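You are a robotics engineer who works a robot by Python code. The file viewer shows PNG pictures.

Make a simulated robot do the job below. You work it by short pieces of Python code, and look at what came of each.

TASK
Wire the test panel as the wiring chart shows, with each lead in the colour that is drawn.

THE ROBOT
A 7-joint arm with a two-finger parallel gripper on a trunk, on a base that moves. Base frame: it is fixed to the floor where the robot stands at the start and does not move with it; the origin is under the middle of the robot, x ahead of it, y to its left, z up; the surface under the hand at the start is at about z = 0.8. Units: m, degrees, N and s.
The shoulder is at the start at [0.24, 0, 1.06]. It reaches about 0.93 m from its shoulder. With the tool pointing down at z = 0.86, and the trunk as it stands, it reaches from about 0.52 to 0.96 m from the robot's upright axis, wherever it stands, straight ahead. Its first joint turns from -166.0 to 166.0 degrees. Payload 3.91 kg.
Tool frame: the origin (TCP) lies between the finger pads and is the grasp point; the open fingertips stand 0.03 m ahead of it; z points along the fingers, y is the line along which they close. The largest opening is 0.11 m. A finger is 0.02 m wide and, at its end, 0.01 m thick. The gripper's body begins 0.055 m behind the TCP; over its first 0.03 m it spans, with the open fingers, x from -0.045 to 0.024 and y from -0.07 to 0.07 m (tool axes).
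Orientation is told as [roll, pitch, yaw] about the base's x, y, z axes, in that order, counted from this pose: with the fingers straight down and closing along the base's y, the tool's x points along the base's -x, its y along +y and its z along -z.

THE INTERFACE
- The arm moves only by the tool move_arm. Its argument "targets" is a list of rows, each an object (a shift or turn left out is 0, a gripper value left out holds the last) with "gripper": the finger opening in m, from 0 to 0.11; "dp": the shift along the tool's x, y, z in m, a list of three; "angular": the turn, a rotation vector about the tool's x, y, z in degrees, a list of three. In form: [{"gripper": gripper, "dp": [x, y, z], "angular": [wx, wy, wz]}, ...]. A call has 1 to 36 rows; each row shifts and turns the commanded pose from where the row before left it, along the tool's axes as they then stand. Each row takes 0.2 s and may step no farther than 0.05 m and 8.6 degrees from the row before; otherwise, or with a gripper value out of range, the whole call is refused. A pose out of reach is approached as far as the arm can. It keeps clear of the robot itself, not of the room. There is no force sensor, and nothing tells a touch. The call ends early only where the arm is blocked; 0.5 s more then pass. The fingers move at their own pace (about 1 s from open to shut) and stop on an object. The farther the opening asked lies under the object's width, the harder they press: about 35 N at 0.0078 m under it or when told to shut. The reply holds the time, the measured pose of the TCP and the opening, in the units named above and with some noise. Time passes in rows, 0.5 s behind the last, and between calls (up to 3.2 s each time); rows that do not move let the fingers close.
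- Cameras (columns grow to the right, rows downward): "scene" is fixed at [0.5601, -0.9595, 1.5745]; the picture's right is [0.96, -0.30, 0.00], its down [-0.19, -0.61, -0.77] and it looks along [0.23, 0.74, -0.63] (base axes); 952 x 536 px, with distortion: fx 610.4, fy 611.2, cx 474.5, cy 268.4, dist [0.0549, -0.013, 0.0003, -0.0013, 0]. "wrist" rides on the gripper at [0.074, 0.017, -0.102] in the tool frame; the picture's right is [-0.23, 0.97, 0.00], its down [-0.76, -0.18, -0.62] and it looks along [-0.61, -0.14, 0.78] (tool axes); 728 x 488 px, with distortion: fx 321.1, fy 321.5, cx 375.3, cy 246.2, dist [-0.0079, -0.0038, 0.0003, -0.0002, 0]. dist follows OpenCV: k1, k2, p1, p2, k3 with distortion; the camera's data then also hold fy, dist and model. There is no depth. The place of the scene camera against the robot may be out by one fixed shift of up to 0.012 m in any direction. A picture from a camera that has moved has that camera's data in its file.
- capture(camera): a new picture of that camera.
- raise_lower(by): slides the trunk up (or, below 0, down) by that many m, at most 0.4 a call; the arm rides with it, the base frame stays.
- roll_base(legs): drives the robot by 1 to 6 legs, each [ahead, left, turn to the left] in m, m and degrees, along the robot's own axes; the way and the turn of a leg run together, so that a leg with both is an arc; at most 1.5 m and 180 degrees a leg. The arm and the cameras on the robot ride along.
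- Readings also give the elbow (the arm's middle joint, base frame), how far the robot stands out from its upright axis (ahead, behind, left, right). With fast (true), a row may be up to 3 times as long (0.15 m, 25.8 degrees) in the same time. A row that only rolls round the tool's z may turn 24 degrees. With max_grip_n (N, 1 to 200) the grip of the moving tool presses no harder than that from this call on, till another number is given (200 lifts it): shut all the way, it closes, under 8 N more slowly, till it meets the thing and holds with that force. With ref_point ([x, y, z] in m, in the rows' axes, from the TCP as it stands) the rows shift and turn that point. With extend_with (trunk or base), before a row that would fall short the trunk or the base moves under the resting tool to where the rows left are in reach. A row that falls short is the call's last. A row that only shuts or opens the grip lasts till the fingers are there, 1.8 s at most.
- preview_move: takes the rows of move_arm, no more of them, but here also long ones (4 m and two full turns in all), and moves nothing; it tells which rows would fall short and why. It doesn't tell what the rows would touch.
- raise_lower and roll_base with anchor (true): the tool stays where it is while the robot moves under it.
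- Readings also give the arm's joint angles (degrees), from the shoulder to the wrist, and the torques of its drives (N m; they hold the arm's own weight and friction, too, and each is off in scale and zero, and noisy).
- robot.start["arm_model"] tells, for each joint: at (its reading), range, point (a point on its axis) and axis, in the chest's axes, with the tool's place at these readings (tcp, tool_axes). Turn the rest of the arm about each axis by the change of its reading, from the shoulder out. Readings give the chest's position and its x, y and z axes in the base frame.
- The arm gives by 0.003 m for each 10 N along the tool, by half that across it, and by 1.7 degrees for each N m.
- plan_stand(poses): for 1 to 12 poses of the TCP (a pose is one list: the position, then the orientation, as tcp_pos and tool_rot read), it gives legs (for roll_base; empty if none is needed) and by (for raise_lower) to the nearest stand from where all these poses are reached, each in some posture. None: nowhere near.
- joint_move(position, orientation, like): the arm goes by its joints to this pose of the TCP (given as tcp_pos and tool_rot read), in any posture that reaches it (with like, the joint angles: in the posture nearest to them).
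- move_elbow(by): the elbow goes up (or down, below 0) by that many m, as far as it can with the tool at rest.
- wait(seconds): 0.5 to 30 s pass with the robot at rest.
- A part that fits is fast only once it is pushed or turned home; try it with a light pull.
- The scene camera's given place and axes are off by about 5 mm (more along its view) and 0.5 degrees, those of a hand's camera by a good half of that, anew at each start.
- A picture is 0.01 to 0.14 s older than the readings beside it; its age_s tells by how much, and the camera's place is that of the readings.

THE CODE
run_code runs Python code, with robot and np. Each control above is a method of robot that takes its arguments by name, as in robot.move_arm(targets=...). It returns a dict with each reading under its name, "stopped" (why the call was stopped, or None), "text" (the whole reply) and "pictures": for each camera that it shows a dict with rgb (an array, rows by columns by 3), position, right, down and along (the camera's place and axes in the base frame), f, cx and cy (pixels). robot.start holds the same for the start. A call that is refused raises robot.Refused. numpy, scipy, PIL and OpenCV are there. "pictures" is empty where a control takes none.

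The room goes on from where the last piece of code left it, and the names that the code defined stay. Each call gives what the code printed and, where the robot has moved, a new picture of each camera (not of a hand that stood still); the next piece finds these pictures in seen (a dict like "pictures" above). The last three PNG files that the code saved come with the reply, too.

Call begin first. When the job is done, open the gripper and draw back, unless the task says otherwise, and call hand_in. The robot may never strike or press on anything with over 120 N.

Request:
begin()

```text
The code runs in /workdir/runs/start0.
clock: 0.0
tcp_pos: [0.5495, -0.0765, 1.1027]
tool_rot: [0.0, 0.1, 0.0]
width: 0.11
joint angles: [80.5, 106.4, -55.4, 123.1, -55.9, 107.5, -126.9]
joint torques: [-0.08, 11.05, 6.72, -3.6, 0.04, 0.02, -0.06]
elbow: [0.3244, -0.3319, 1.1812]
trunk travel left (down, up): [-0.575, 0.107]
robot x, y, heading: [-0.0033, 0.0009, 0.1]
stands out: [0.601, 0.34, 0.34, 0.402]
chest position: [0.1393, -0.0, 1.0606]
chest axes: [[1.0, 0.0, 0.0], [0.0, 1.0, 0.0], [0.0, 0.0, 1.0]]
at 0 s; pictures: scene, wrist
```

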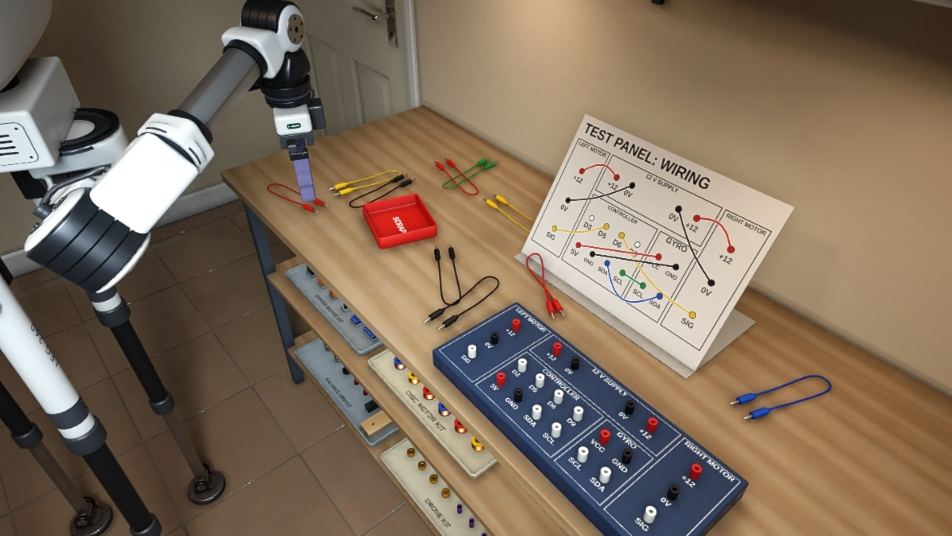

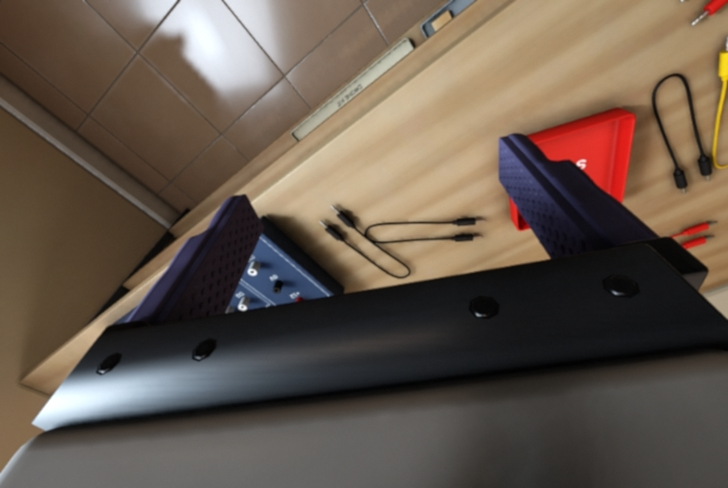

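```python
import numpy as np, cv2, time
from PIL import Image
s=robot.start
for k,v in s.items():
    if k!='pictures': print(k,v)
for c,p in s['pictures'].items():
    print(c,{k:v for k,v in p.items() if k!='rgb'})
def crop(p,x0,y0,x1,y1,sc,name):
    im=p['rgb'] if isinstance(p,dict) else p
    a=cv2.resize(np.ascontiguousarray(im[y0:y1,x0:x1]),None,fx=sc,fy=sc,interpolation=cv2.INTER_CUBIC)
    Image.fromarray(a).save(name)
P=s['pictures']['scene']
crop(P,500,100,810,390,4,'a.png')
crop(P,420,280,760,536,4,'b.png')
crop(P,250,130,590,340,4,'c.png')
```

```text
stopped None
text clock: 0.0
tcp_pos: [0.5495, -0.0765, 1.1027]
tool_rot: [0.0, 0.1, 0.0]
width: 0.11
joint angles: [80.5, 106.4, -55.4, 123.1, -55.9, 107.5, -126.9]
joint torques: [-0.08, 11.05, 6.72, -3.6, 0.04, 0.02, -0.06]
elbow: [0.3244, -0.3319, 1.1812]
trunk travel left (down, up): [-0.575, 0.107]
robot x, y, heading: [-0.0033, 0.0009, 0.1]
stands out: [0.601, 0.34, 0.34, 0.402]
chest position: [0.1393, -0.0, 1.0606]
chest axes: [[1.0, 0.0, 0.0], [0.0, 1.0, 0.0], [0.0, 0.0, 1.0]]
clock 0.0
tcp_pos [0.5495, -0.0765, 1.1027]
tool_rot [0.0, 0.1, 0.0]
width 0.11
joint angles [80.5, 106.4, -55.4, 123.1, -55.9, 107.5, -126.9]
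joint torques [-0.08, 11.05, 6.72, -3.6, 0.04, 0.02, -0.06]
elbow [0.3244, -0.3319, 1.1812]
trunk travel left (down, up) [-0.575, 0.107]
robot x, y, heading [-0.0033, 0.0009, 0.1]
stands out [0.601, 0.34, 0.34, 0.402]
chest position [0.1393, -0.0, 1.0606]
chest axes [[1.0, 0.0, 0.0], [0.0, 1.0, 0.0], [0.0, 0.0, 1.0]]
arm_model {'at': [80.54, 106.41, -55.42, 123.14, -55.93, 107.55, -126.85], 'range': [[-164.0, 164.0], [-66.0, 124.0], [-147.0, 147.0], [2.0, 147.0], [-164.0, 164.0], [-115.0, 115.0], [-172.0, 172.0]], 'point': [[0.1, 0.0, 0.1], [0.1, 0.0, 0.0], [0.117, -0.1022, 0.0305], [0.1845, -0.3303, 0.1209], [0.2701, -0.2647, 0.1745], [0.4101, -0.0779, 0.2483], [0.4101, -0.0779, 0.1783]], 'axis': [[0.0, 0.0, -1.0], [-0.9864, -0.1643, 0.0], [0.1576, -0.9463, 0.2824], [-0.5981, 0.1361, 0.7898], [0.5718, 0.763, 0.3015], [-0.8002, 0.5998, -0.0001], [0.0001, 0.0, -1.0]], 'slides': [False, False, False, False, False, False, False], 'tcp': [0.4101, -0.0779, 0.0433], 'tool_axes': [[-1.0, 0.0, -0.0001], [0.0, 1.0, 0.0], [0.0001, 0.0, -1.0]]}
scene {'position': array([ 0.5601, -0.9595,  1.5745]), 'right': array([ 0.9553, -0.2957,  0.    ]), 'down': array([-0.1877, -0.6063, -0.7727]), 'along': array([ 0.2285,  0.7382, -0.6347]), 'f': 610.4, 'cx': 474.5, 'cy': 268.4, 'fy': 611.2, 'dist': array([ 0.0549, -0.013 ,  0.0003, -0.0013,  0.    ]), 'model': 'radial', 'age_s': 0.031}
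wrist {'position': array([ 0.4761, -0.0614,  1.2048]), 'right': array([2.283e-01, 9.736e-01, 6.000e-04]), 'down': array([ 0.7612, -0.1789,  0.6233]), 'along': array([ 0.6069, -0.1418, -0.782 ]), 'f': 321.1, 'cx': 375.3, 'cy': 246.2, 'fy': 321.5, 'dist': array([-0.0079, -0.0038,  0.0003, -0.0002,  0.    ]), 'model': 'radial', 'age_s': 0.018}
at 0 s; pictures: a.png, b.png, c.png
```

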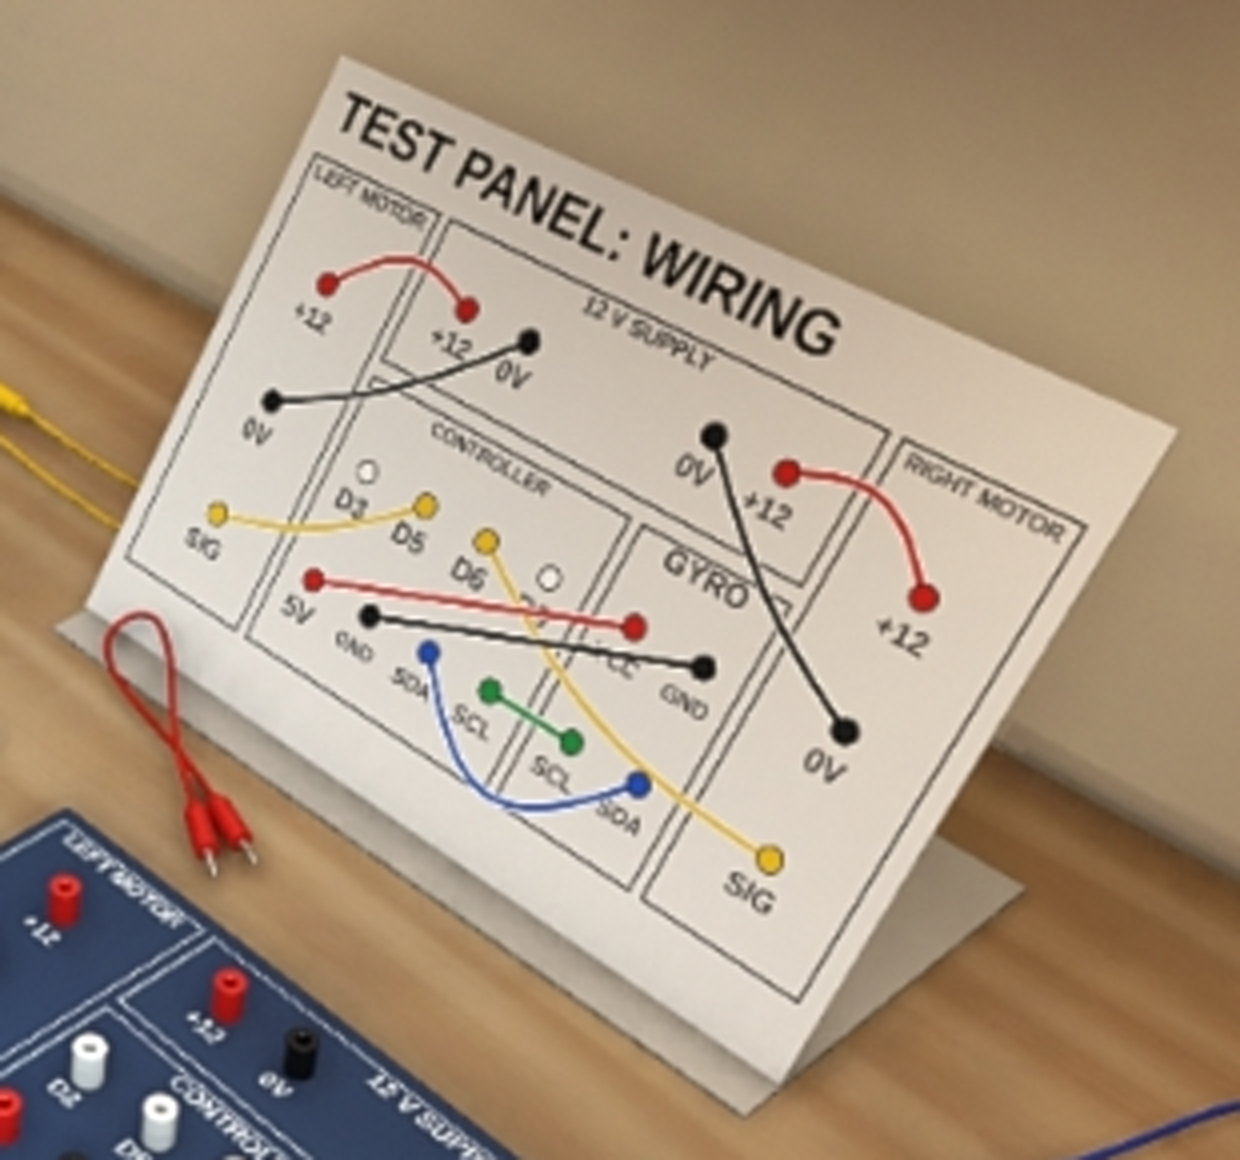

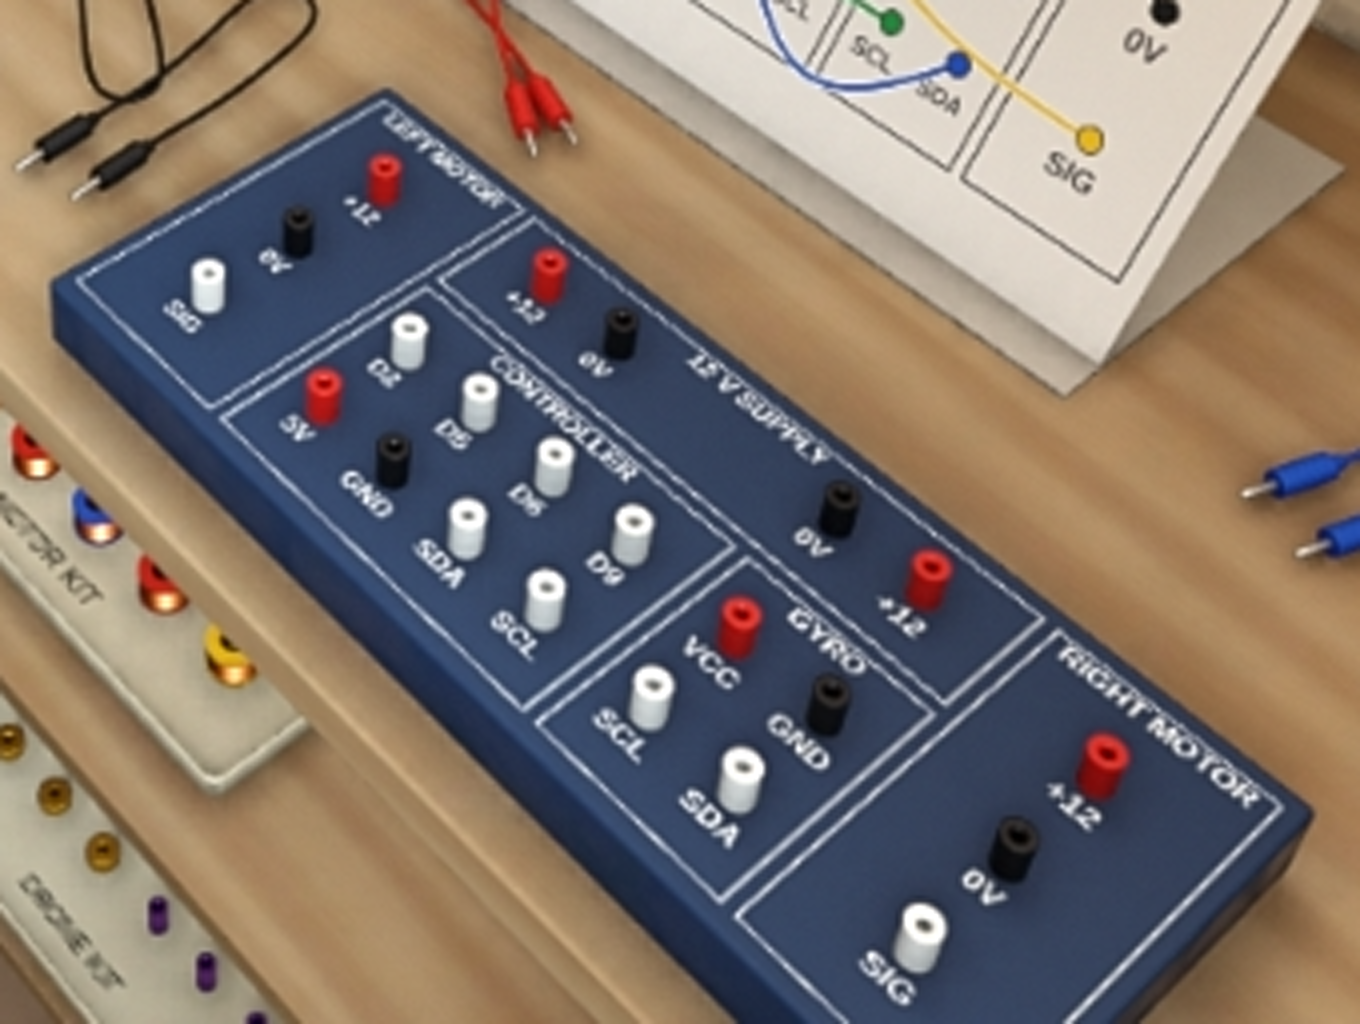

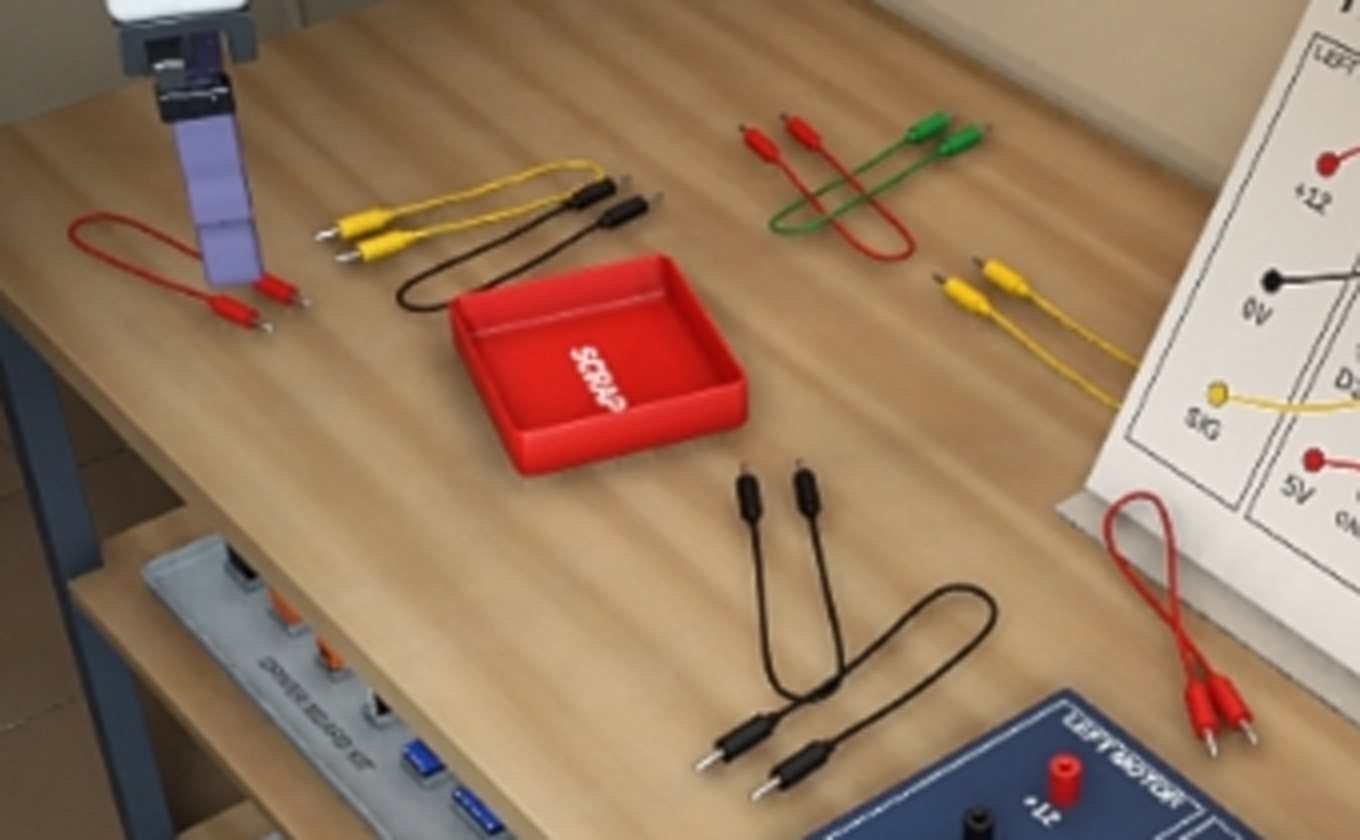

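```python
from scipy.spatial.transform import Rotation as Rot
np.set_printoptions(precision=4,suppress=True,linewidth=160)
def Kof(p): return np.array([[p['f'],0,p['cx']],[0,p['fy'],p['cy']],[0,0,1.]])
def Rc(p): return np.stack([p['right'],p['down'],p['along']],1)
def ray(p,uv):
    n=cv2.undistortPoints(np.array(uv,float).reshape(-1,1,2),Kof(p),np.array(p['dist'])).reshape(-1,2)
    d=np.c_[n,np.ones(len(n))]@Rc(p).T
    return d/np.linalg.norm(d,axis=1,keepdims=True)
def hit(p,uv,z):
    d=ray(p,uv); o=np.array(p['position'])
    r=o+d*((z-o[2])/d[:,2])[:,None]
    return r[0] if np.ndim(uv)==1 else r
def proj(p,X):
    X=np.array(X,float); Y=(X.reshape(-1,3)-p['position'])@Rc(p)
    uv,_=cv2.projectPoints(Y,np.zeros(3),np.zeros(3),Kof(p),np.array(p['dist']))
    uv=uv.reshape(-1,2)
    return uv[0] if X.ndim==1 else uv
def tri(obs):
    A=np.zeros((3,3));b=np.zeros(3)
    for p,uv in obs:
        d=ray(p,uv)[0];M=np.eye(3)-np.outer(d,d);A+=M;b+=M@p['position']
    X=np.linalg.solve(A,b)
    return X,[np.round(proj(p,X)-uv,1) for p,uv in obs]
S0=s['pictures']['scene'];W0=s['pictures']['wrist']
print(tri([(S0,(425,322)),(W0,(333,205))]))
print(tri([(S0,(438,329)),(W0,(321,220))]))
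print(tri([(S0,(472,348)),(W0,(254,271))]))
print(tri([(S0,(450,246)),(W0,(484,236))]))
for n,uv in dict(benchFL=(222,172),benchBL=(425,104),benchF=(600,530),benchB=(950,390),chartL=(514,257),chartR=(686,378),chartRB=(756,322),scrap=(400,230),red1=(315,207),yel1=(340,189),blk1=(402,181),red2=(446,163),grn=(486,164),yel2=(496,202),blk2=(444,254),blk3=(440,318),red3=(554,306),blue=(752,406)).items(): print(n,hit(S0,uv,0.8))
for n,uv in dict(pFL=(433,351),pBL=(517,302),pBR=(748,483)).items(): print(n,hit(S0,uv,0.83))
crop(W0,200,150,520,330,4,'a.png')
crop(S0,0,0,400,536,2,'b.png')
```

```text
(array([ 0.7059, -0.1777,  0.7979]), [array([-1.4,  1.1]), array([1., 2.])])
(array([ 0.7246, -0.2031,  0.7999]), [array([-0.9,  0.8]), array([0.7, 1.2])])
(array([ 0.7552, -0.3124,  0.8532]), [array([-0.6,  0.6]), array([0.4, 0.8])])
(array([0.8151, 0.0381, 0.7919]), [array([ 0.2, -0.3]), array([-0.2, -0.5])])
benchFL [0.36   0.4773 0.8   ]
benchBL [0.9254 0.7144 0.8   ]
benchF [ 0.8368 -0.6201  0.8   ]
benchB [ 1.4662 -0.5681  0.8   ]
chartL [ 0.927  -0.0475  0.8   ]
chartR [ 1.0856 -0.4295  0.8   ]
chartRB [ 1.276  -0.3519  0.8   ]
scrap [0.7237 0.1137 0.8   ]
red1 [0.5586 0.2572 0.8   ]
yel1 [0.6227 0.3174 0.8   ]
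blk1 [0.77   0.3102 0.8   ]
red2 [0.8941 0.3626 0.8   ]
grn [0.989  0.3281 0.8   ]
yel2 [0.9574 0.1564 0.8   ]
blk2 [0.7928 0.0044 0.8   ]
blk3 [ 0.7371 -0.1757  0.8   ]
red3 [ 0.9476 -0.2074  0.8   ]
blue [ 1.1518 -0.5078  0.8   ]
pFL [ 0.6995 -0.278   0.83  ]
pBL [ 0.8731 -0.2072  0.83  ]
pBR [ 1.0436 -0.6311  0.83  ]
at 0 s; pictures: a.png, b.png
```

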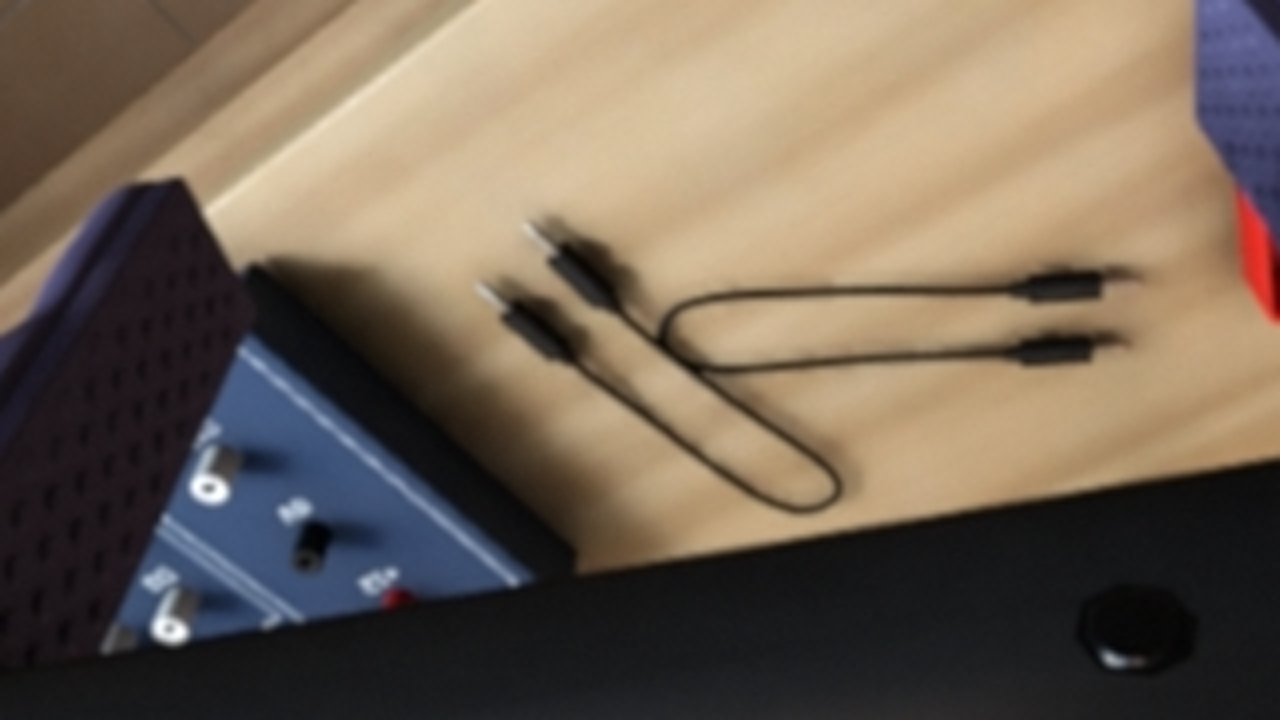

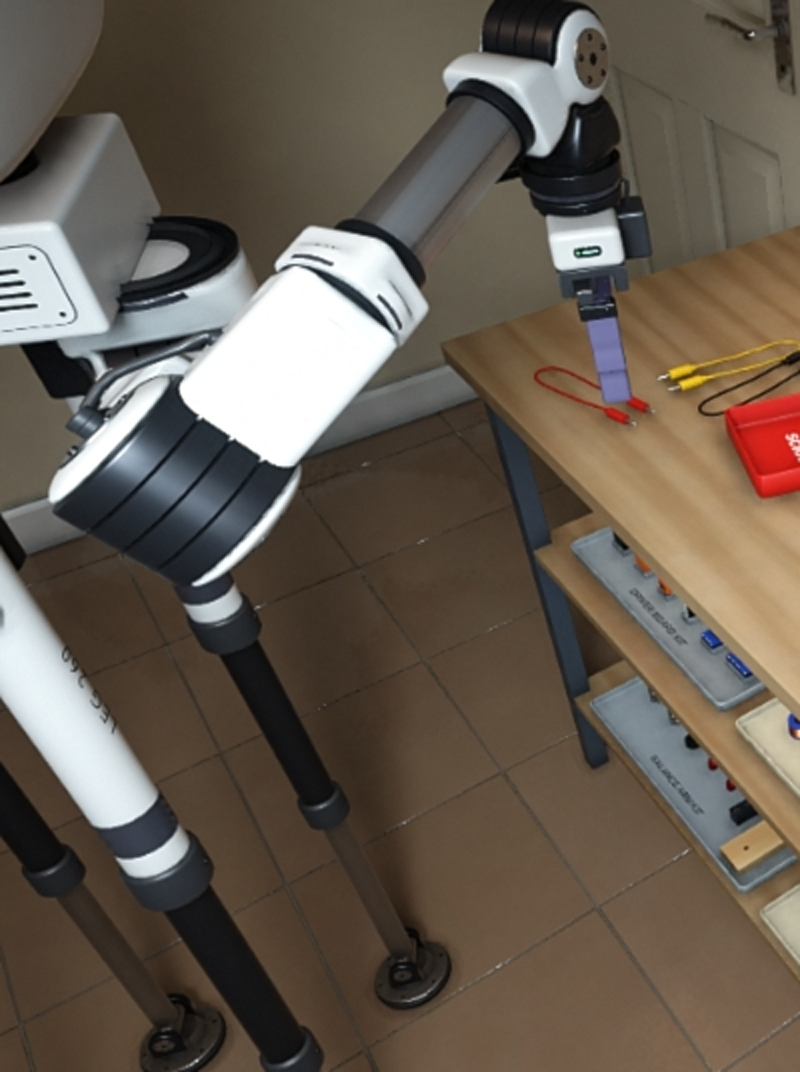

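```python
for i in range(6):
    t=time.time();r=robot.capture(camera='wrist')
    p=r['pictures']['wrist']
    print(round(time.time()-t,2),r.get('clock'),r.get('tcp_pos'),r.get('tool_rot'),p['position'],p['along'],p['right'])
print(r['text'])
for i in range(4):
    r=robot.wait(seconds=0.5);print(r['clock'],r['tcp_pos'],r['tool_rot'],r['joint angles'],r['joint torques'],r['robot x, y, heading'],r['chest position'])
print([m for m in dir(robot) if not m.startswith('_')])
```

```text
1.25 None None None [ 0.4761 -0.0614  1.2048] [ 0.6069 -0.1418 -0.782 ] [0.2283 0.9736 0.0006]
1.09 None None None [ 0.4761 -0.0614  1.2048] [ 0.6069 -0.1418 -0.782 ] [0.2283 0.9736 0.0006]
0.98 None None None [ 0.4761 -0.0614  1.2048] [ 0.6069 -0.1418 -0.782 ] [0.2283 0.9736 0.0006]
1.07 None None None [ 0.4761 -0.0614  1.2048] [ 0.6069 -0.1418 -0.782 ] [0.2283 0.9736 0.0006]
1.03 None None None [ 0.4761 -0.0614  1.2048] [ 0.6069 -0.1418 -0.782 ] [0.2283 0.9736 0.0006]
0.98 None None None [ 0.4761 -0.0614  1.2048] [ 0.6069 -0.1418 -0.782 ] [0.2283 0.9736 0.0006]
taken
0.5 [0.5496, -0.0765, 1.1027] [0.0, 0.1, 0.0] [80.5, 106.4, -55.4, 123.1, -55.9, 107.5, -126.9] [0.13, 11.04, 6.97, -3.45, 0.08, 0.02, -0.06] [-0.0033, 0.0009, 0.1] [0.1393, -0.0, 1.0606]
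1.0 [0.5495, -0.0765, 1.1027] [0.0, 0.1, 0.0] [80.5, 106.4, -55.4, 123.1, -55.9, 107.5, -126.9] [-0.32, 10.93, 6.99, -3.68, 0.04, 0.01, -0.08] [-0.0033, 0.0009, 0.1] [0.1393, -0.0, 1.0606]
1.5 [0.5495, -0.0765, 1.1027] [0.0, 0.1, 0.0] [80.5, 106.4, -55.4, 123.1, -55.9, 107.5, -126.9] [-0.07, 11.2, 6.77, -3.74, 0.04, 0.03, -0.07] [-0.0033, 0.0009, 0.1] [0.1393, -0.0, 1.0606]
2.0 [0.5496, -0.0765, 1.1027] [0.0, 0.1, 0.0] [80.5, 106.4, -55.4, 123.1, -55.9, 107.5, -126.9] [0.06, 11.11, 7.03, -3.5, 0.06, -0.01, -0.08] [-0.0033, 0.0009, 0.1] [0.1393, -0.0, 1.0606]
['Refused', 'start']
at 2 s; pictures: scene, wrist
```

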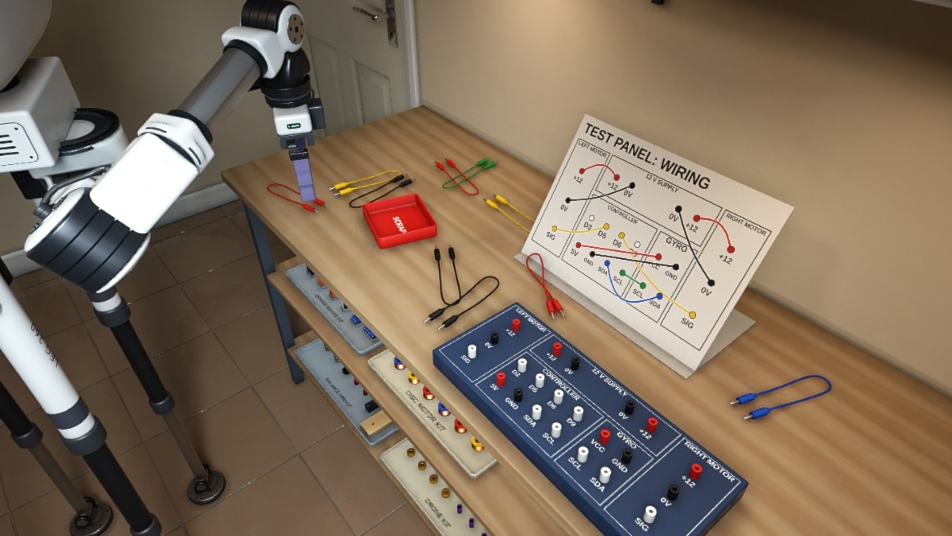

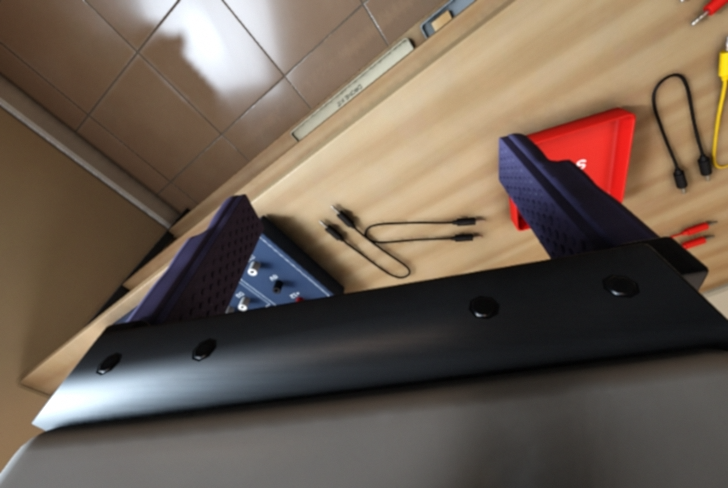

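```python
src=r'''
import numpy as np, cv2, time
from PIL import Image
from scipy.spatial.transform import Rotation as Rot
from scipy.optimize import least_squares
R0=np.diag([-1.,1,-1])
TH=np.radians(22.5)
def Rz(d): return Rot.from_euler('z',d,degrees=True).as_matrix()
B=Rz(22.5)   # bench -> base
def W(p): return np.array(p,float)@B.T
def Bn(p): return np.array(p,float)@B
def rpy2R(r): return Rot.from_euler('xyz',r,degrees=True).as_matrix()@R0
def R2rpy(R): return Rot.from_matrix(R@R0.T).as_euler('xyz',degrees=True)
def ori(az,tilt,flip=False):
    # fingers lean 'tilt' from straight down toward bench azimuth az; unflipped: camera on the under (rear) side
    R=B@Rz(az)@Rot.from_euler('y',-tilt,degrees=True).as_matrix()@R0
    return R@Rz(180) if flip else R
ST={}
def upd(r):
    if r.get('tcp_pos') is not None:
        ST['r']=r; ST['p']=np.array(r['tcp_pos']); ST['R']=rpy2R(r['tool_rot']); ST['q']=np.array(r['joint angles'])
    if r.get('stopped'): print('STOPPED:',r['stopped'])
    return r
def show():
    r=ST['r'];R=B.T@ST['R']
    print('t',r['clock'],'tcp(b)',Bn(ST['p']),'z',R[:,2].round(3),'x',R[:,0].round(3),'w',r['width'],'q',r['joint angles'],'base',Bn(list(r['robot x, y, heading'][:2])+[0])[:2].round(3),round(r['robot x, y, heading'][2]-22.5,1),'chest z',r['chest position'][2])
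def mkrows(p0,Ra,wps,step=0.03,ang=6.):
    rows=[];p=np.array(p0,float);R=Ra.copy()
    for (p1,R1) in wps:
        p1=np.array(p1,float)
        if R1 is None: R1=R
        rv=Rot.from_matrix(R.T@R1).as_rotvec()
        n=max(1,int(np.ceil(max(np.linalg.norm(p1-p)/step,np.degrees(np.linalg.norm(rv))/ang)-1e-9)))
        d=(p1-p)/n;dR=Rot.from_rotvec(rv/n).as_matrix()
        for i in range(n):
            rows.append({'dp':[float(x) for x in R.T@d],'angular':[float(x) for x in np.degrees(rv/n)]});R=R@dR
        p=p1
    return rows
AM=robot.start['arm_model']
_at=np.array(AM['at']);_pt=np.array(AM['point']);_ax=np.array(AM['axis']);_ax/=np.linalg.norm(_ax,axis=1,keepdims=True);QR=np.array(AM['range'])
_T=np.array(AM['tool_axes']).T
def _rod(a,t):
    K=np.array([[0,-a[2],a[1]],[a[2],0,-a[0]],[-a[1],a[0],0]]);return np.eye(3)+np.sin(t)*K+(1-np.cos(t))*K@K
def fk(q,cp=None,cR=None,full=False):
    if cp is None: cp=np.array(ST['r']['chest position']);cR=np.array(ST['r']['chest axes']).T
    R=cR.copy();t=cp.copy();pts=[];axs=[]
    for i in range(7):
        pts.append(R@_pt[i]+t);axs.append(R@_ax[i])
        Ri=_rod(_ax[i],np.radians(q[i]-_at[i]));t=t+R@(_pt[i]-Ri@_pt[i]);R=R@Ri
    p=R@np.array(AM['tcp'])+t
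    return (p,R@_T,np.array(pts),np.array(axs)) if full else (p,R@_T)
def ik(p,R,q0,cp=None,cR=None,it=60):
    q=np.array(q0,float);mid=QR.mean(1);half=(QR[:,1]-QR[:,0])/2
    for k in range(it):
        pp,RR,pts,axs=fk(q,cp,cR,True)
        e=np.r_[p-pp,0.3*Rot.from_matrix(R@RR.T).as_rotvec()]
        J=np.r_[np.cross(axs,pp-pts).T,0.3*axs.T]
        Ji=J.T@np.linalg.inv(J@J.T+1e-4*np.eye(6))
        x=(q-mid)/half
        dq=Ji@e+((np.eye(7)-Ji@J)@(-0.3*x**5) if k<it-10 else 0)
        m=np.abs(dq).max()
        if m>0.3: dq*=0.3/m
        q=np.clip(q+np.degrees(dq),QR[:,0],QR[:,1])
    return q,np.linalg.norm(e)
def margin(q): return np.minimum(q-QR[:,0],QR[:,1]-q).min()
def cap(c='wrist'): return robot.capture(camera=c)['pictures'][c]
'''
open('lib.py','w').write(src);exec(src)
upd(r);show()
print(fk(ST['q']))
t=time.time()
tgt=W([0.0,-0.45,0])
r=upd(robot.roll_base(legs=[[0,0,22.5],[-0.02,-0.45,0]]));show();print(time.time()-t);print(r['text'])
```

```text
t 2.0 tcp(b) [ 0.4785 -0.281   1.1027] z [-0.002  0.001 -1.   ] x [-0.924  0.383  0.002] w 0.11 q [80.5, 106.4, -55.4, 123.1, -55.9, 107.5, -126.9] base [-0.003  0.002] -22.4 chest z 1.0606
(array([ 0.5496, -0.0776,  1.1041]), array([[-1.    , -0.0013,  0.0006],
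       [-0.0013,  1.    ,  0.0016],
       [-0.0006,  0.0016, -1.    ]]))
t 7.3 tcp(b) [ 0.5289 -0.5223  1.1034] z [ 0.  0. -1.] x [-1.    -0.002  0.   ] w 0.11 q [80.5, 106.4, -55.4, 123.1, -55.9, 107.5, -126.9] base [-0.018 -0.447] -0.3 chest z 1.0605
1.5021913051605225
clock: 7.3
tcp_pos: [0.6885, -0.2802, 1.1034]
tool_rot: [0.0, 0.0, 22.6]
width: 0.11
joint angles: [80.5, 106.4, -55.4, 123.1, -55.9, 107.5, -126.9]
joint torques: [0.01, 11.5, 6.96, -3.5, 0.01, 0.04, -0.06]
elbow: [0.5778, -0.6011, 1.1829]
trunk travel left (down, up): [-0.575, 0.107]
robot x, y, heading: [0.1544, -0.4196, 22.2]
stands out: [0.601, 0.34, 0.34, 0.402]
chest position: [0.2814, -0.3656, 1.0605]
chest axes: [[0.924, 0.3824, 0.0], [-0.3824, 0.924, -0.0002], [-0.0001, 0.0002, 1.0]]
at 7 s; pictures: scene, wrist
```

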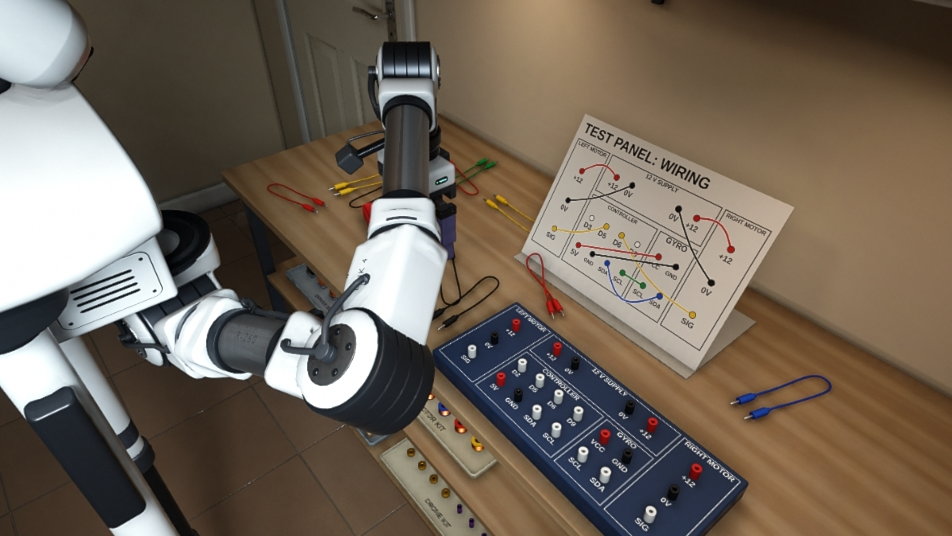

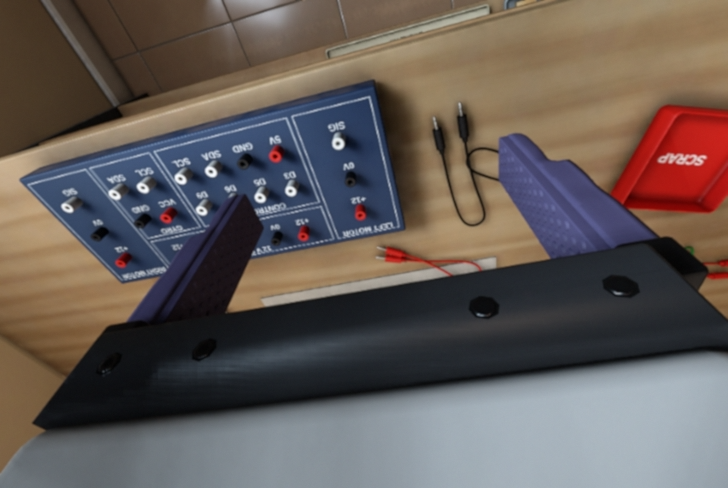

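```python
p=seen['wrist']
print(ST['R'].T@(p['position']-ST['p']), ST['R'].T@Rc(p))
print(rpy2R([0,0.1,0]).T@(W0['position']-np.array([0.5495,-0.0765,1.1027])), rpy2R([0,0.1,0]).T@Rc(W0))
print(fk(np.zeros(7),np.zeros(3),np.eye(3),True))
for pos,az,t,fl in [([0.58,-0.6,1.0],0,0,False),([0.6,-0.7,0.9],0,45,True),([0.6,-0.7,0.9],0,45,False),([0.6,-0.7,0.9],-45,45,False),([0.6,-0.7,0.9],-90,45,False)]:
    for q0 in ([0,40,0,100,0,40,0],[0,40,0,100,0,40,170],[-40,80,50,100,40,60,0],[80,106,-55,123,-55,107,-126]):
        q,e=ik(W(pos),ori(az,t,fl),q0);print(pos,az,t,fl,q.round(0),round(e,4),Bn(fk(q,full=True)[2][3]))
```

```text
[ 0.0724  0.017  -0.1032] [[-0.2283 -0.7614 -0.6068]
 [ 0.9735 -0.1785 -0.1423]
 [ 0.0001 -0.6233  0.782 ]]
[ 0.0736  0.0151 -0.102 ] [[-0.2283 -0.7601 -0.6083]
 [ 0.9736 -0.1789 -0.1418]
 [-0.001  -0.6246  0.7809]]
(array([ 0.1   , -0.0001, -0.925 ]), array([[-1.    , -0.0001, -0.0002],
       [-0.0001,  1.    ,  0.    ],
       [ 0.0002,  0.    , -1.    ]]), array([[ 0.1   ,  0.    ,  0.1   ],
       [ 0.1   ,  0.    ,  0.    ],
       [ 0.1   , -0.    , -0.108 ],
       [ 0.1353, -0.    , -0.36  ],
       [ 0.1001, -0.0001, -0.4752],
       [ 0.1001, -0.0001, -0.72  ],
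       [ 0.1   , -0.0001, -0.79  ]]), array([[ 0.    ,  0.    , -1.    ],
       [-0.0001, -1.    ,  0.    ],
       [-0.0001, -0.    , -1.    ],
       [-0.0001, -1.    ,  0.    ],
       [-0.0001, -0.    , -1.    ],
       [-0.    , -1.    , -0.0001],
       [-0.0002,  0.    , -1.    ]]))
[0.58, -0.6, 1.0] 0 0 False [ 86. 104. -74. 121. 110. -96.  37.] 0.0 [ 0.2766 -0.7903  1.1542]
[0.58, -0.6, 1.0] 0 0 False [ 94. 124. -92. 124. -43.  58. 172.] 0.1718 [ 0.2331 -0.7464  1.2608]
[0.58, -0.6, 1.0] 0 0 False [-40. 105.  75. 121.  69.  95.  97.] 0.0 [ 0.5053 -0.2485  1.1639]
[0.58, -0.6, 1.0] 0 0 False [  86.  102.  -74.  121.  -71.   97. -142.] 0.0 [ 0.2787 -0.7917  1.1474]
[0.6, -0.7, 0.9] 0 45 True [ 113.   68.  -83.  134. -115.   66.   18.] 0.0 [ 0.1182 -0.7679  0.932 ]
[0.6, -0.7, 0.9] 0 45 True [  46.   20.    2.  134.   35. -115.  159.] 0.005 [ 0.3302 -0.5602  0.7356]
[0.6, -0.7, 0.9] 0 45 True [ -18.  103.   99.  134.  127.   95. -118.] 0.0 [ 0.5648 -0.3682  1.1383]
[0.6, -0.7, 0.9] 0 45 True [ 114.   77.  -87.  134. -113.   59.   22.] 0.0 [ 0.1084 -0.7799  0.9796]
[0.6, -0.7, 0.9] 0 45 False [110.  51. -74. 134.  60. -82.   9.] 0.0 [ 0.156  -0.7277  0.8434]
[0.6, -0.7, 0.9] 0 45 False [  80.   25.  -36.  134. -135.  107.  170.] 0.0 [ 0.2709 -0.6156  0.7453]
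[0.6, -0.7, 0.9] 0 45 False [-18. 106. 100. 134. 125.  93.  61.] 0.0 [ 0.562  -0.3716  1.1525]
[0.6, -0.7, 0.9] 0 45 False [ 113.  100.  -97.  134. -111.   37. -147.] 0.0 [ 0.1112 -0.7857  1.1173]
[0.6, -0.7, 0.9] -45 45 False [-41.  72.  86. 139. -46. -77. -51.] 0.0 [ 0.5034 -0.2475  0.9537]
[0.6, -0.7, 0.9] -45 45 False [-41.  90.  93. 139. 132.  63. 116.] 0.0 [ 0.5154 -0.2366  1.0613]
[0.6, -0.7, 0.9] -45 45 False [-41.  80.  89. 139. -47. -71. -56.] 0.0 [ 0.5105 -0.2391  0.9979]
[0.6, -0.7, 0.9] -45 45 False [  98.   98.  -96.  139. -135.   80.  -86.] 0.0 [ 0.2069 -0.8042  1.1054]
[0.6, -0.7, 0.9] -90 45 False [ -41.  118.  109.  125.   40.   18. -136.] 0.0 [ 0.4861 -0.2604  1.2212]
[0.6, -0.7, 0.9] -90 45 False [-46.  73.  84. 125.  90.  61. 172.] 0.1182 [ 0.4865 -0.2222  0.9604]
[0.6, -0.7, 0.9] -90 45 False [ -41.  117.  108.  125.   44.   19. -139.] 0.0 [ 0.4872 -0.2558  1.2139]
[0.6, -0.7, 0.9] -90 45 False [  75.  111. -104.  125. -111.  101.  -42.] 0.0 [ 0.3387 -0.7658  1.1797]
at 7 s; pictures: none, as the robot has not moved
```

```python
upd(robot.roll_base(legs=[[-0.35,0,0]]));upd(robot.raise_lower(by=0.09));show()
pos=np.array([0.25,-0.47,1.15])
q,e=ik(W(pos),ori(0,0),[-40,105,85,121,-111,-95,-83]);print(q,e)
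try:
    upd(robot.joint_move(position=W(pos).tolist(),orientation=R2rpy(ori(0,0)).tolist(),like=q.tolist()));show();print(ST['r']['text'])
except robot.Refused as ex: print(ex)
```

```text
t 11.5 tcp(b) [ 0.1893 -0.5227  1.1933] z [-0.002  0.002 -1.   ] x [-1.    -0.002  0.002] w 0.11 q [80.5, 106.5, -55.4, 123.0, -55.8, 107.6, -126.9] base [-0.358 -0.447] 0.5 chest z 1.1481
[ -60.401   107.7466   66.2488  118.9125 -117.3965 -100.8493  -64.7457] 2.5907878487213924e-16
it found no way there; nothing moved
at 12 s; pictures: scene, wrist
```

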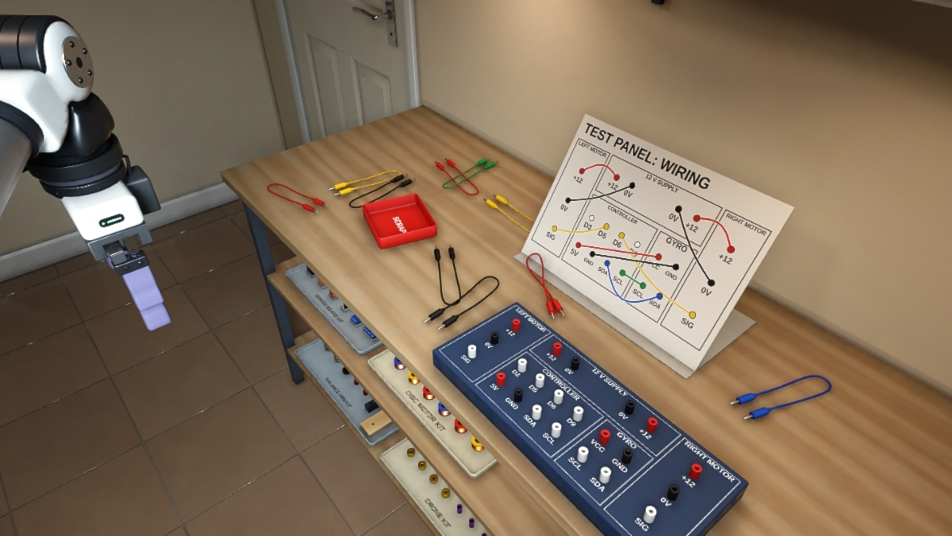

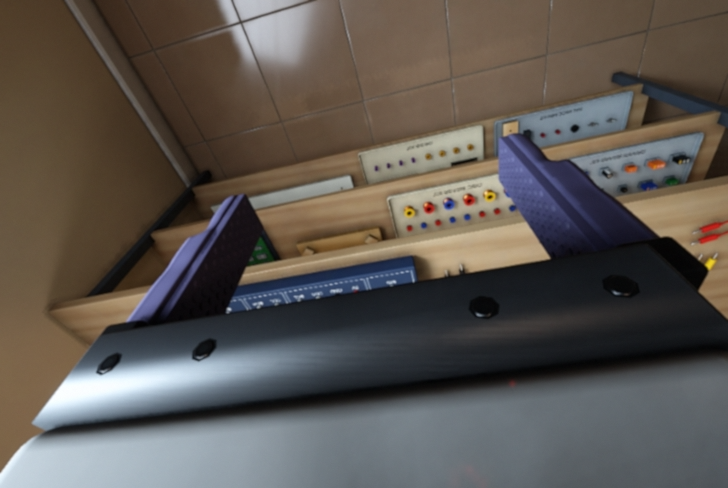

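```python
S1=seen['scene']
path=np.array([ST['q'],[55,95,-60,95,-60,55,-110],[35,80,-50,80,-70,10,-95],[0,60,0,75,-90,-25,-80],[-35,85,50,85,-110,-60,-70],[-60,107,66,119,-117,-100,-65]],float)
for a,b in zip(path[:-1],path[1:]):
    for t in (0.5,1):
        q=a+(b-a)*t;p,R,pts,_=fk(q,full=True);print(q.round(0),Bn(p).round(2),Bn(pts[3]).round(2),Bn(pts[5]).round(2))
```

```text
[  68.  101.  -58.  109.  -58.   81. -118.] [ 0.32 -0.43  1.24] [ 0.04 -0.76  1.23] [ 0.27 -0.54  1.4 ]
[  55.   95.  -60.   95.  -60.   55. -110.] [ 0.44 -0.36  1.3 ] [ 0.11 -0.72  1.2 ] [ 0.36 -0.53  1.38]
[  45.   88.  -55.   88.  -65.   32. -102.] [ 0.52 -0.34  1.38] [ 0.15 -0.68  1.15] [ 0.4  -0.51  1.36]
[ 35.  80. -50.  80. -70.  10. -95.] [ 0.58 -0.36  1.41] [ 0.19 -0.63  1.11] [ 0.45 -0.49  1.31]
[ 18.  70. -25.  78. -80.  -8. -88.] [ 0.58 -0.44  1.47] [ 0.22 -0.54  1.05] [ 0.46 -0.46  1.31]
[  0.  60.   0.  75. -90. -25. -80.] [ 0.62 -0.53  1.36] [ 0.21 -0.44  1.  ] [ 0.49 -0.44  1.23]
[ -18.   72.   25.   80. -100.  -42.  -75.] [ 0.52 -0.61  1.42] [ 0.22 -0.35  1.07] [ 0.44 -0.44  1.34]
[ -35.   85.   50.   85. -110.  -60.  -70.] [ 0.48 -0.62  1.31] [ 0.19 -0.26  1.14] [ 0.42 -0.43  1.36]
[ -48.   96.   58.  102. -114.  -80.  -68.] [ 0.36 -0.58  1.23] [ 0.14 -0.2   1.2 ] [ 0.32 -0.45  1.39]
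[ -60.  107.   66.  119. -117. -100.  -65.] [ 0.25 -0.48  1.15] [ 0.07 -0.17  1.27] [ 0.25 -0.47  1.35]
at 12 s; pictures: none, as the robot has not moved
```

```python
def jgo(q):
    p,R=fk(np.array(q,float))
    try:
        upd(robot.joint_move(position=p.tolist(),orientation=R2rpy(R).tolist(),like=[float(x) for x in q]));show();return True
    except robot.Refused as ex:
        print('refused',ex);return False
for q in path[1:]:
    if not jgo(q): break
```

```text
t 13.5 tcp(b) [ 0.4437 -0.3605  1.2978] z [ 0.418  0.824 -0.383] x [-0.891  0.454  0.003] w 0.11 q [60.5, 106.7, -71.3, 95.1, -40.5, 44.7, -121.5] base [-0.358 -0.447] 0.5 chest z 1.1491
refused it found no way there; nothing moved
at 14 s; pictures: scene, wrist
```

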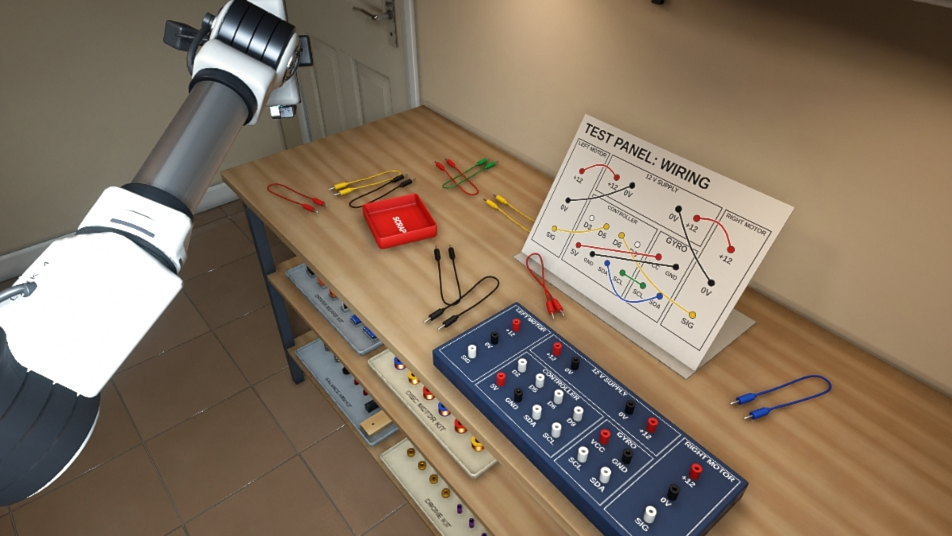

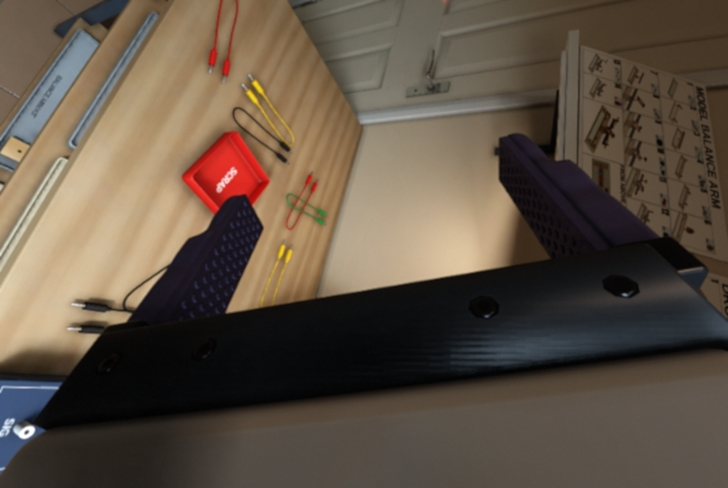

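```python
W1=seen['wrist']
def hitplane(p,uv,n,c):
    d=ray(p,uv)[0];o=p['position'];return o+d*(c-o@n)/(d@n)
print('bench corner',Bn(hit(W1,(361,124),0.8)),Bn(hit(S1,(425,104),0.8)))
for uv in [(572,31),(560,95),(497,150)]: print(uv,Bn(hitplane(W1,uv,B[:,0],1.13)),Bn(hitplane(W1,uv,B[:,1],0.3)))
print(Bn(hitplane(S1,(658,4),B[:,0],1.13)))
print('chart top',Bn(hitplane(S1,(585,114),B[:,1],-0.40)),Bn(hitplane(S1,(794,207),B[:,1],-0.812)))
upd(robot.move_elbow(by=-0.35));show();print(Bn(ST['r']['elbow']))
```

```text
bench corner [1.0952 0.3227 0.8   ] [1.1284 0.3059 0.8   ]
(572, 31) [1.13   0.6394 1.4273] [0.8735 0.3    1.403 ]
(560, 95) [1.13   0.3883 1.4027] [1.0422 0.3    1.3971]
(497, 150) [1.13   0.2098 1.2521] [1.2456 0.3    1.2375]
[ 1.13   -0.4297  1.2412]
chart top [ 1.0049 -0.4     1.062 ] [ 1.0109 -0.812   1.0591]
t 15.5 tcp(b) [ 0.4432 -0.3609  1.2982] z [ 0.421  0.822 -0.384] x [-0.889  0.457  0.003] w 0.11 q [45.6, 86.2, -45.4, 92.5, -74.6, 69.2, -103.9] base [-0.358 -0.447] 0.5 chest z 1.1247
[ 0.1459 -0.6846  1.1274]
at 16 s; pictures: scene, wrist
```

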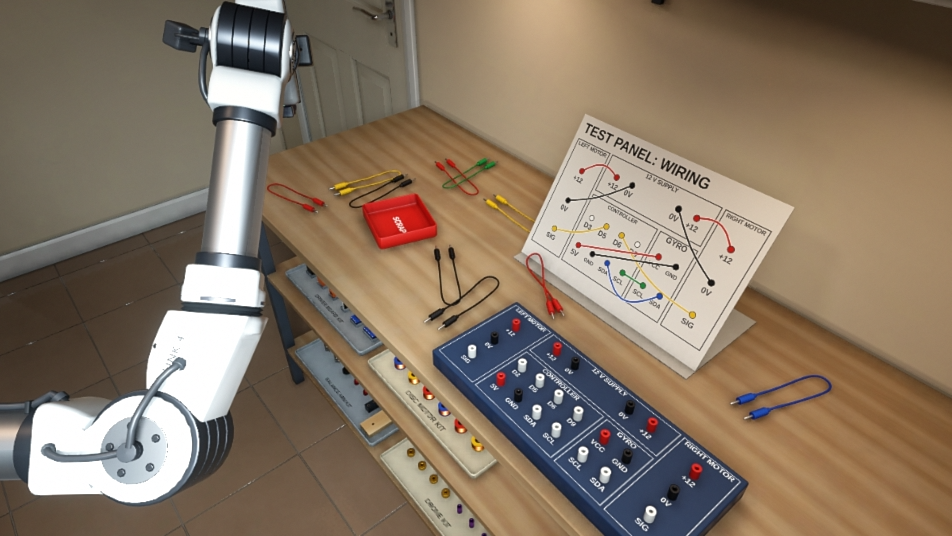

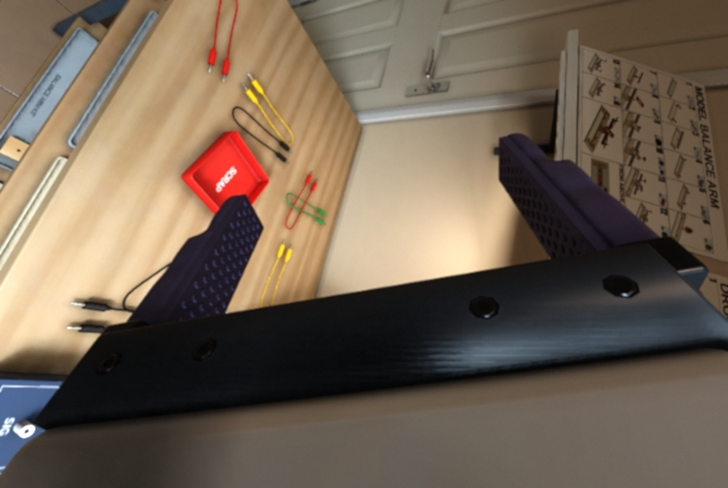

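```python
for q in [[0,55,0,80,-90,-25,-80],[-35,85,50,85,-110,-60,-70],[-60,107,66,119,-117,-100,-65]]:
    print(Bn(fk(np.array(q,float))[0]))
    jgo(q)
```

```text
[ 0.6042 -0.5293  1.308 ]
refused it found no way there; nothing moved
[ 0.4786 -0.6196  1.2836]
t 23.3 tcp(b) [ 0.4771 -0.6203  1.2838] z [ 0.311 -0.913 -0.265] x [-0.937 -0.341  0.073] w 0.11 q [-43.5, 98.8, 67.6, 85.3, -134.0, -46.1, -59.8] base [-0.358 -0.447] 0.5 chest z 1.126
[ 0.2526 -0.4753  1.1271]
t 25.2 tcp(b) [ 0.2522 -0.4751  1.1273] z [ 0.009 -0.028 -1.   ] x [-1.     0.005 -0.009] w 0.11 q [-59.2, 105.5, 65.0, 118.7, -116.3, -101.6, -65.6] base [-0.358 -0.447] 0.5 chest z 1.1242
at 25 s; pictures: scene, wrist
```

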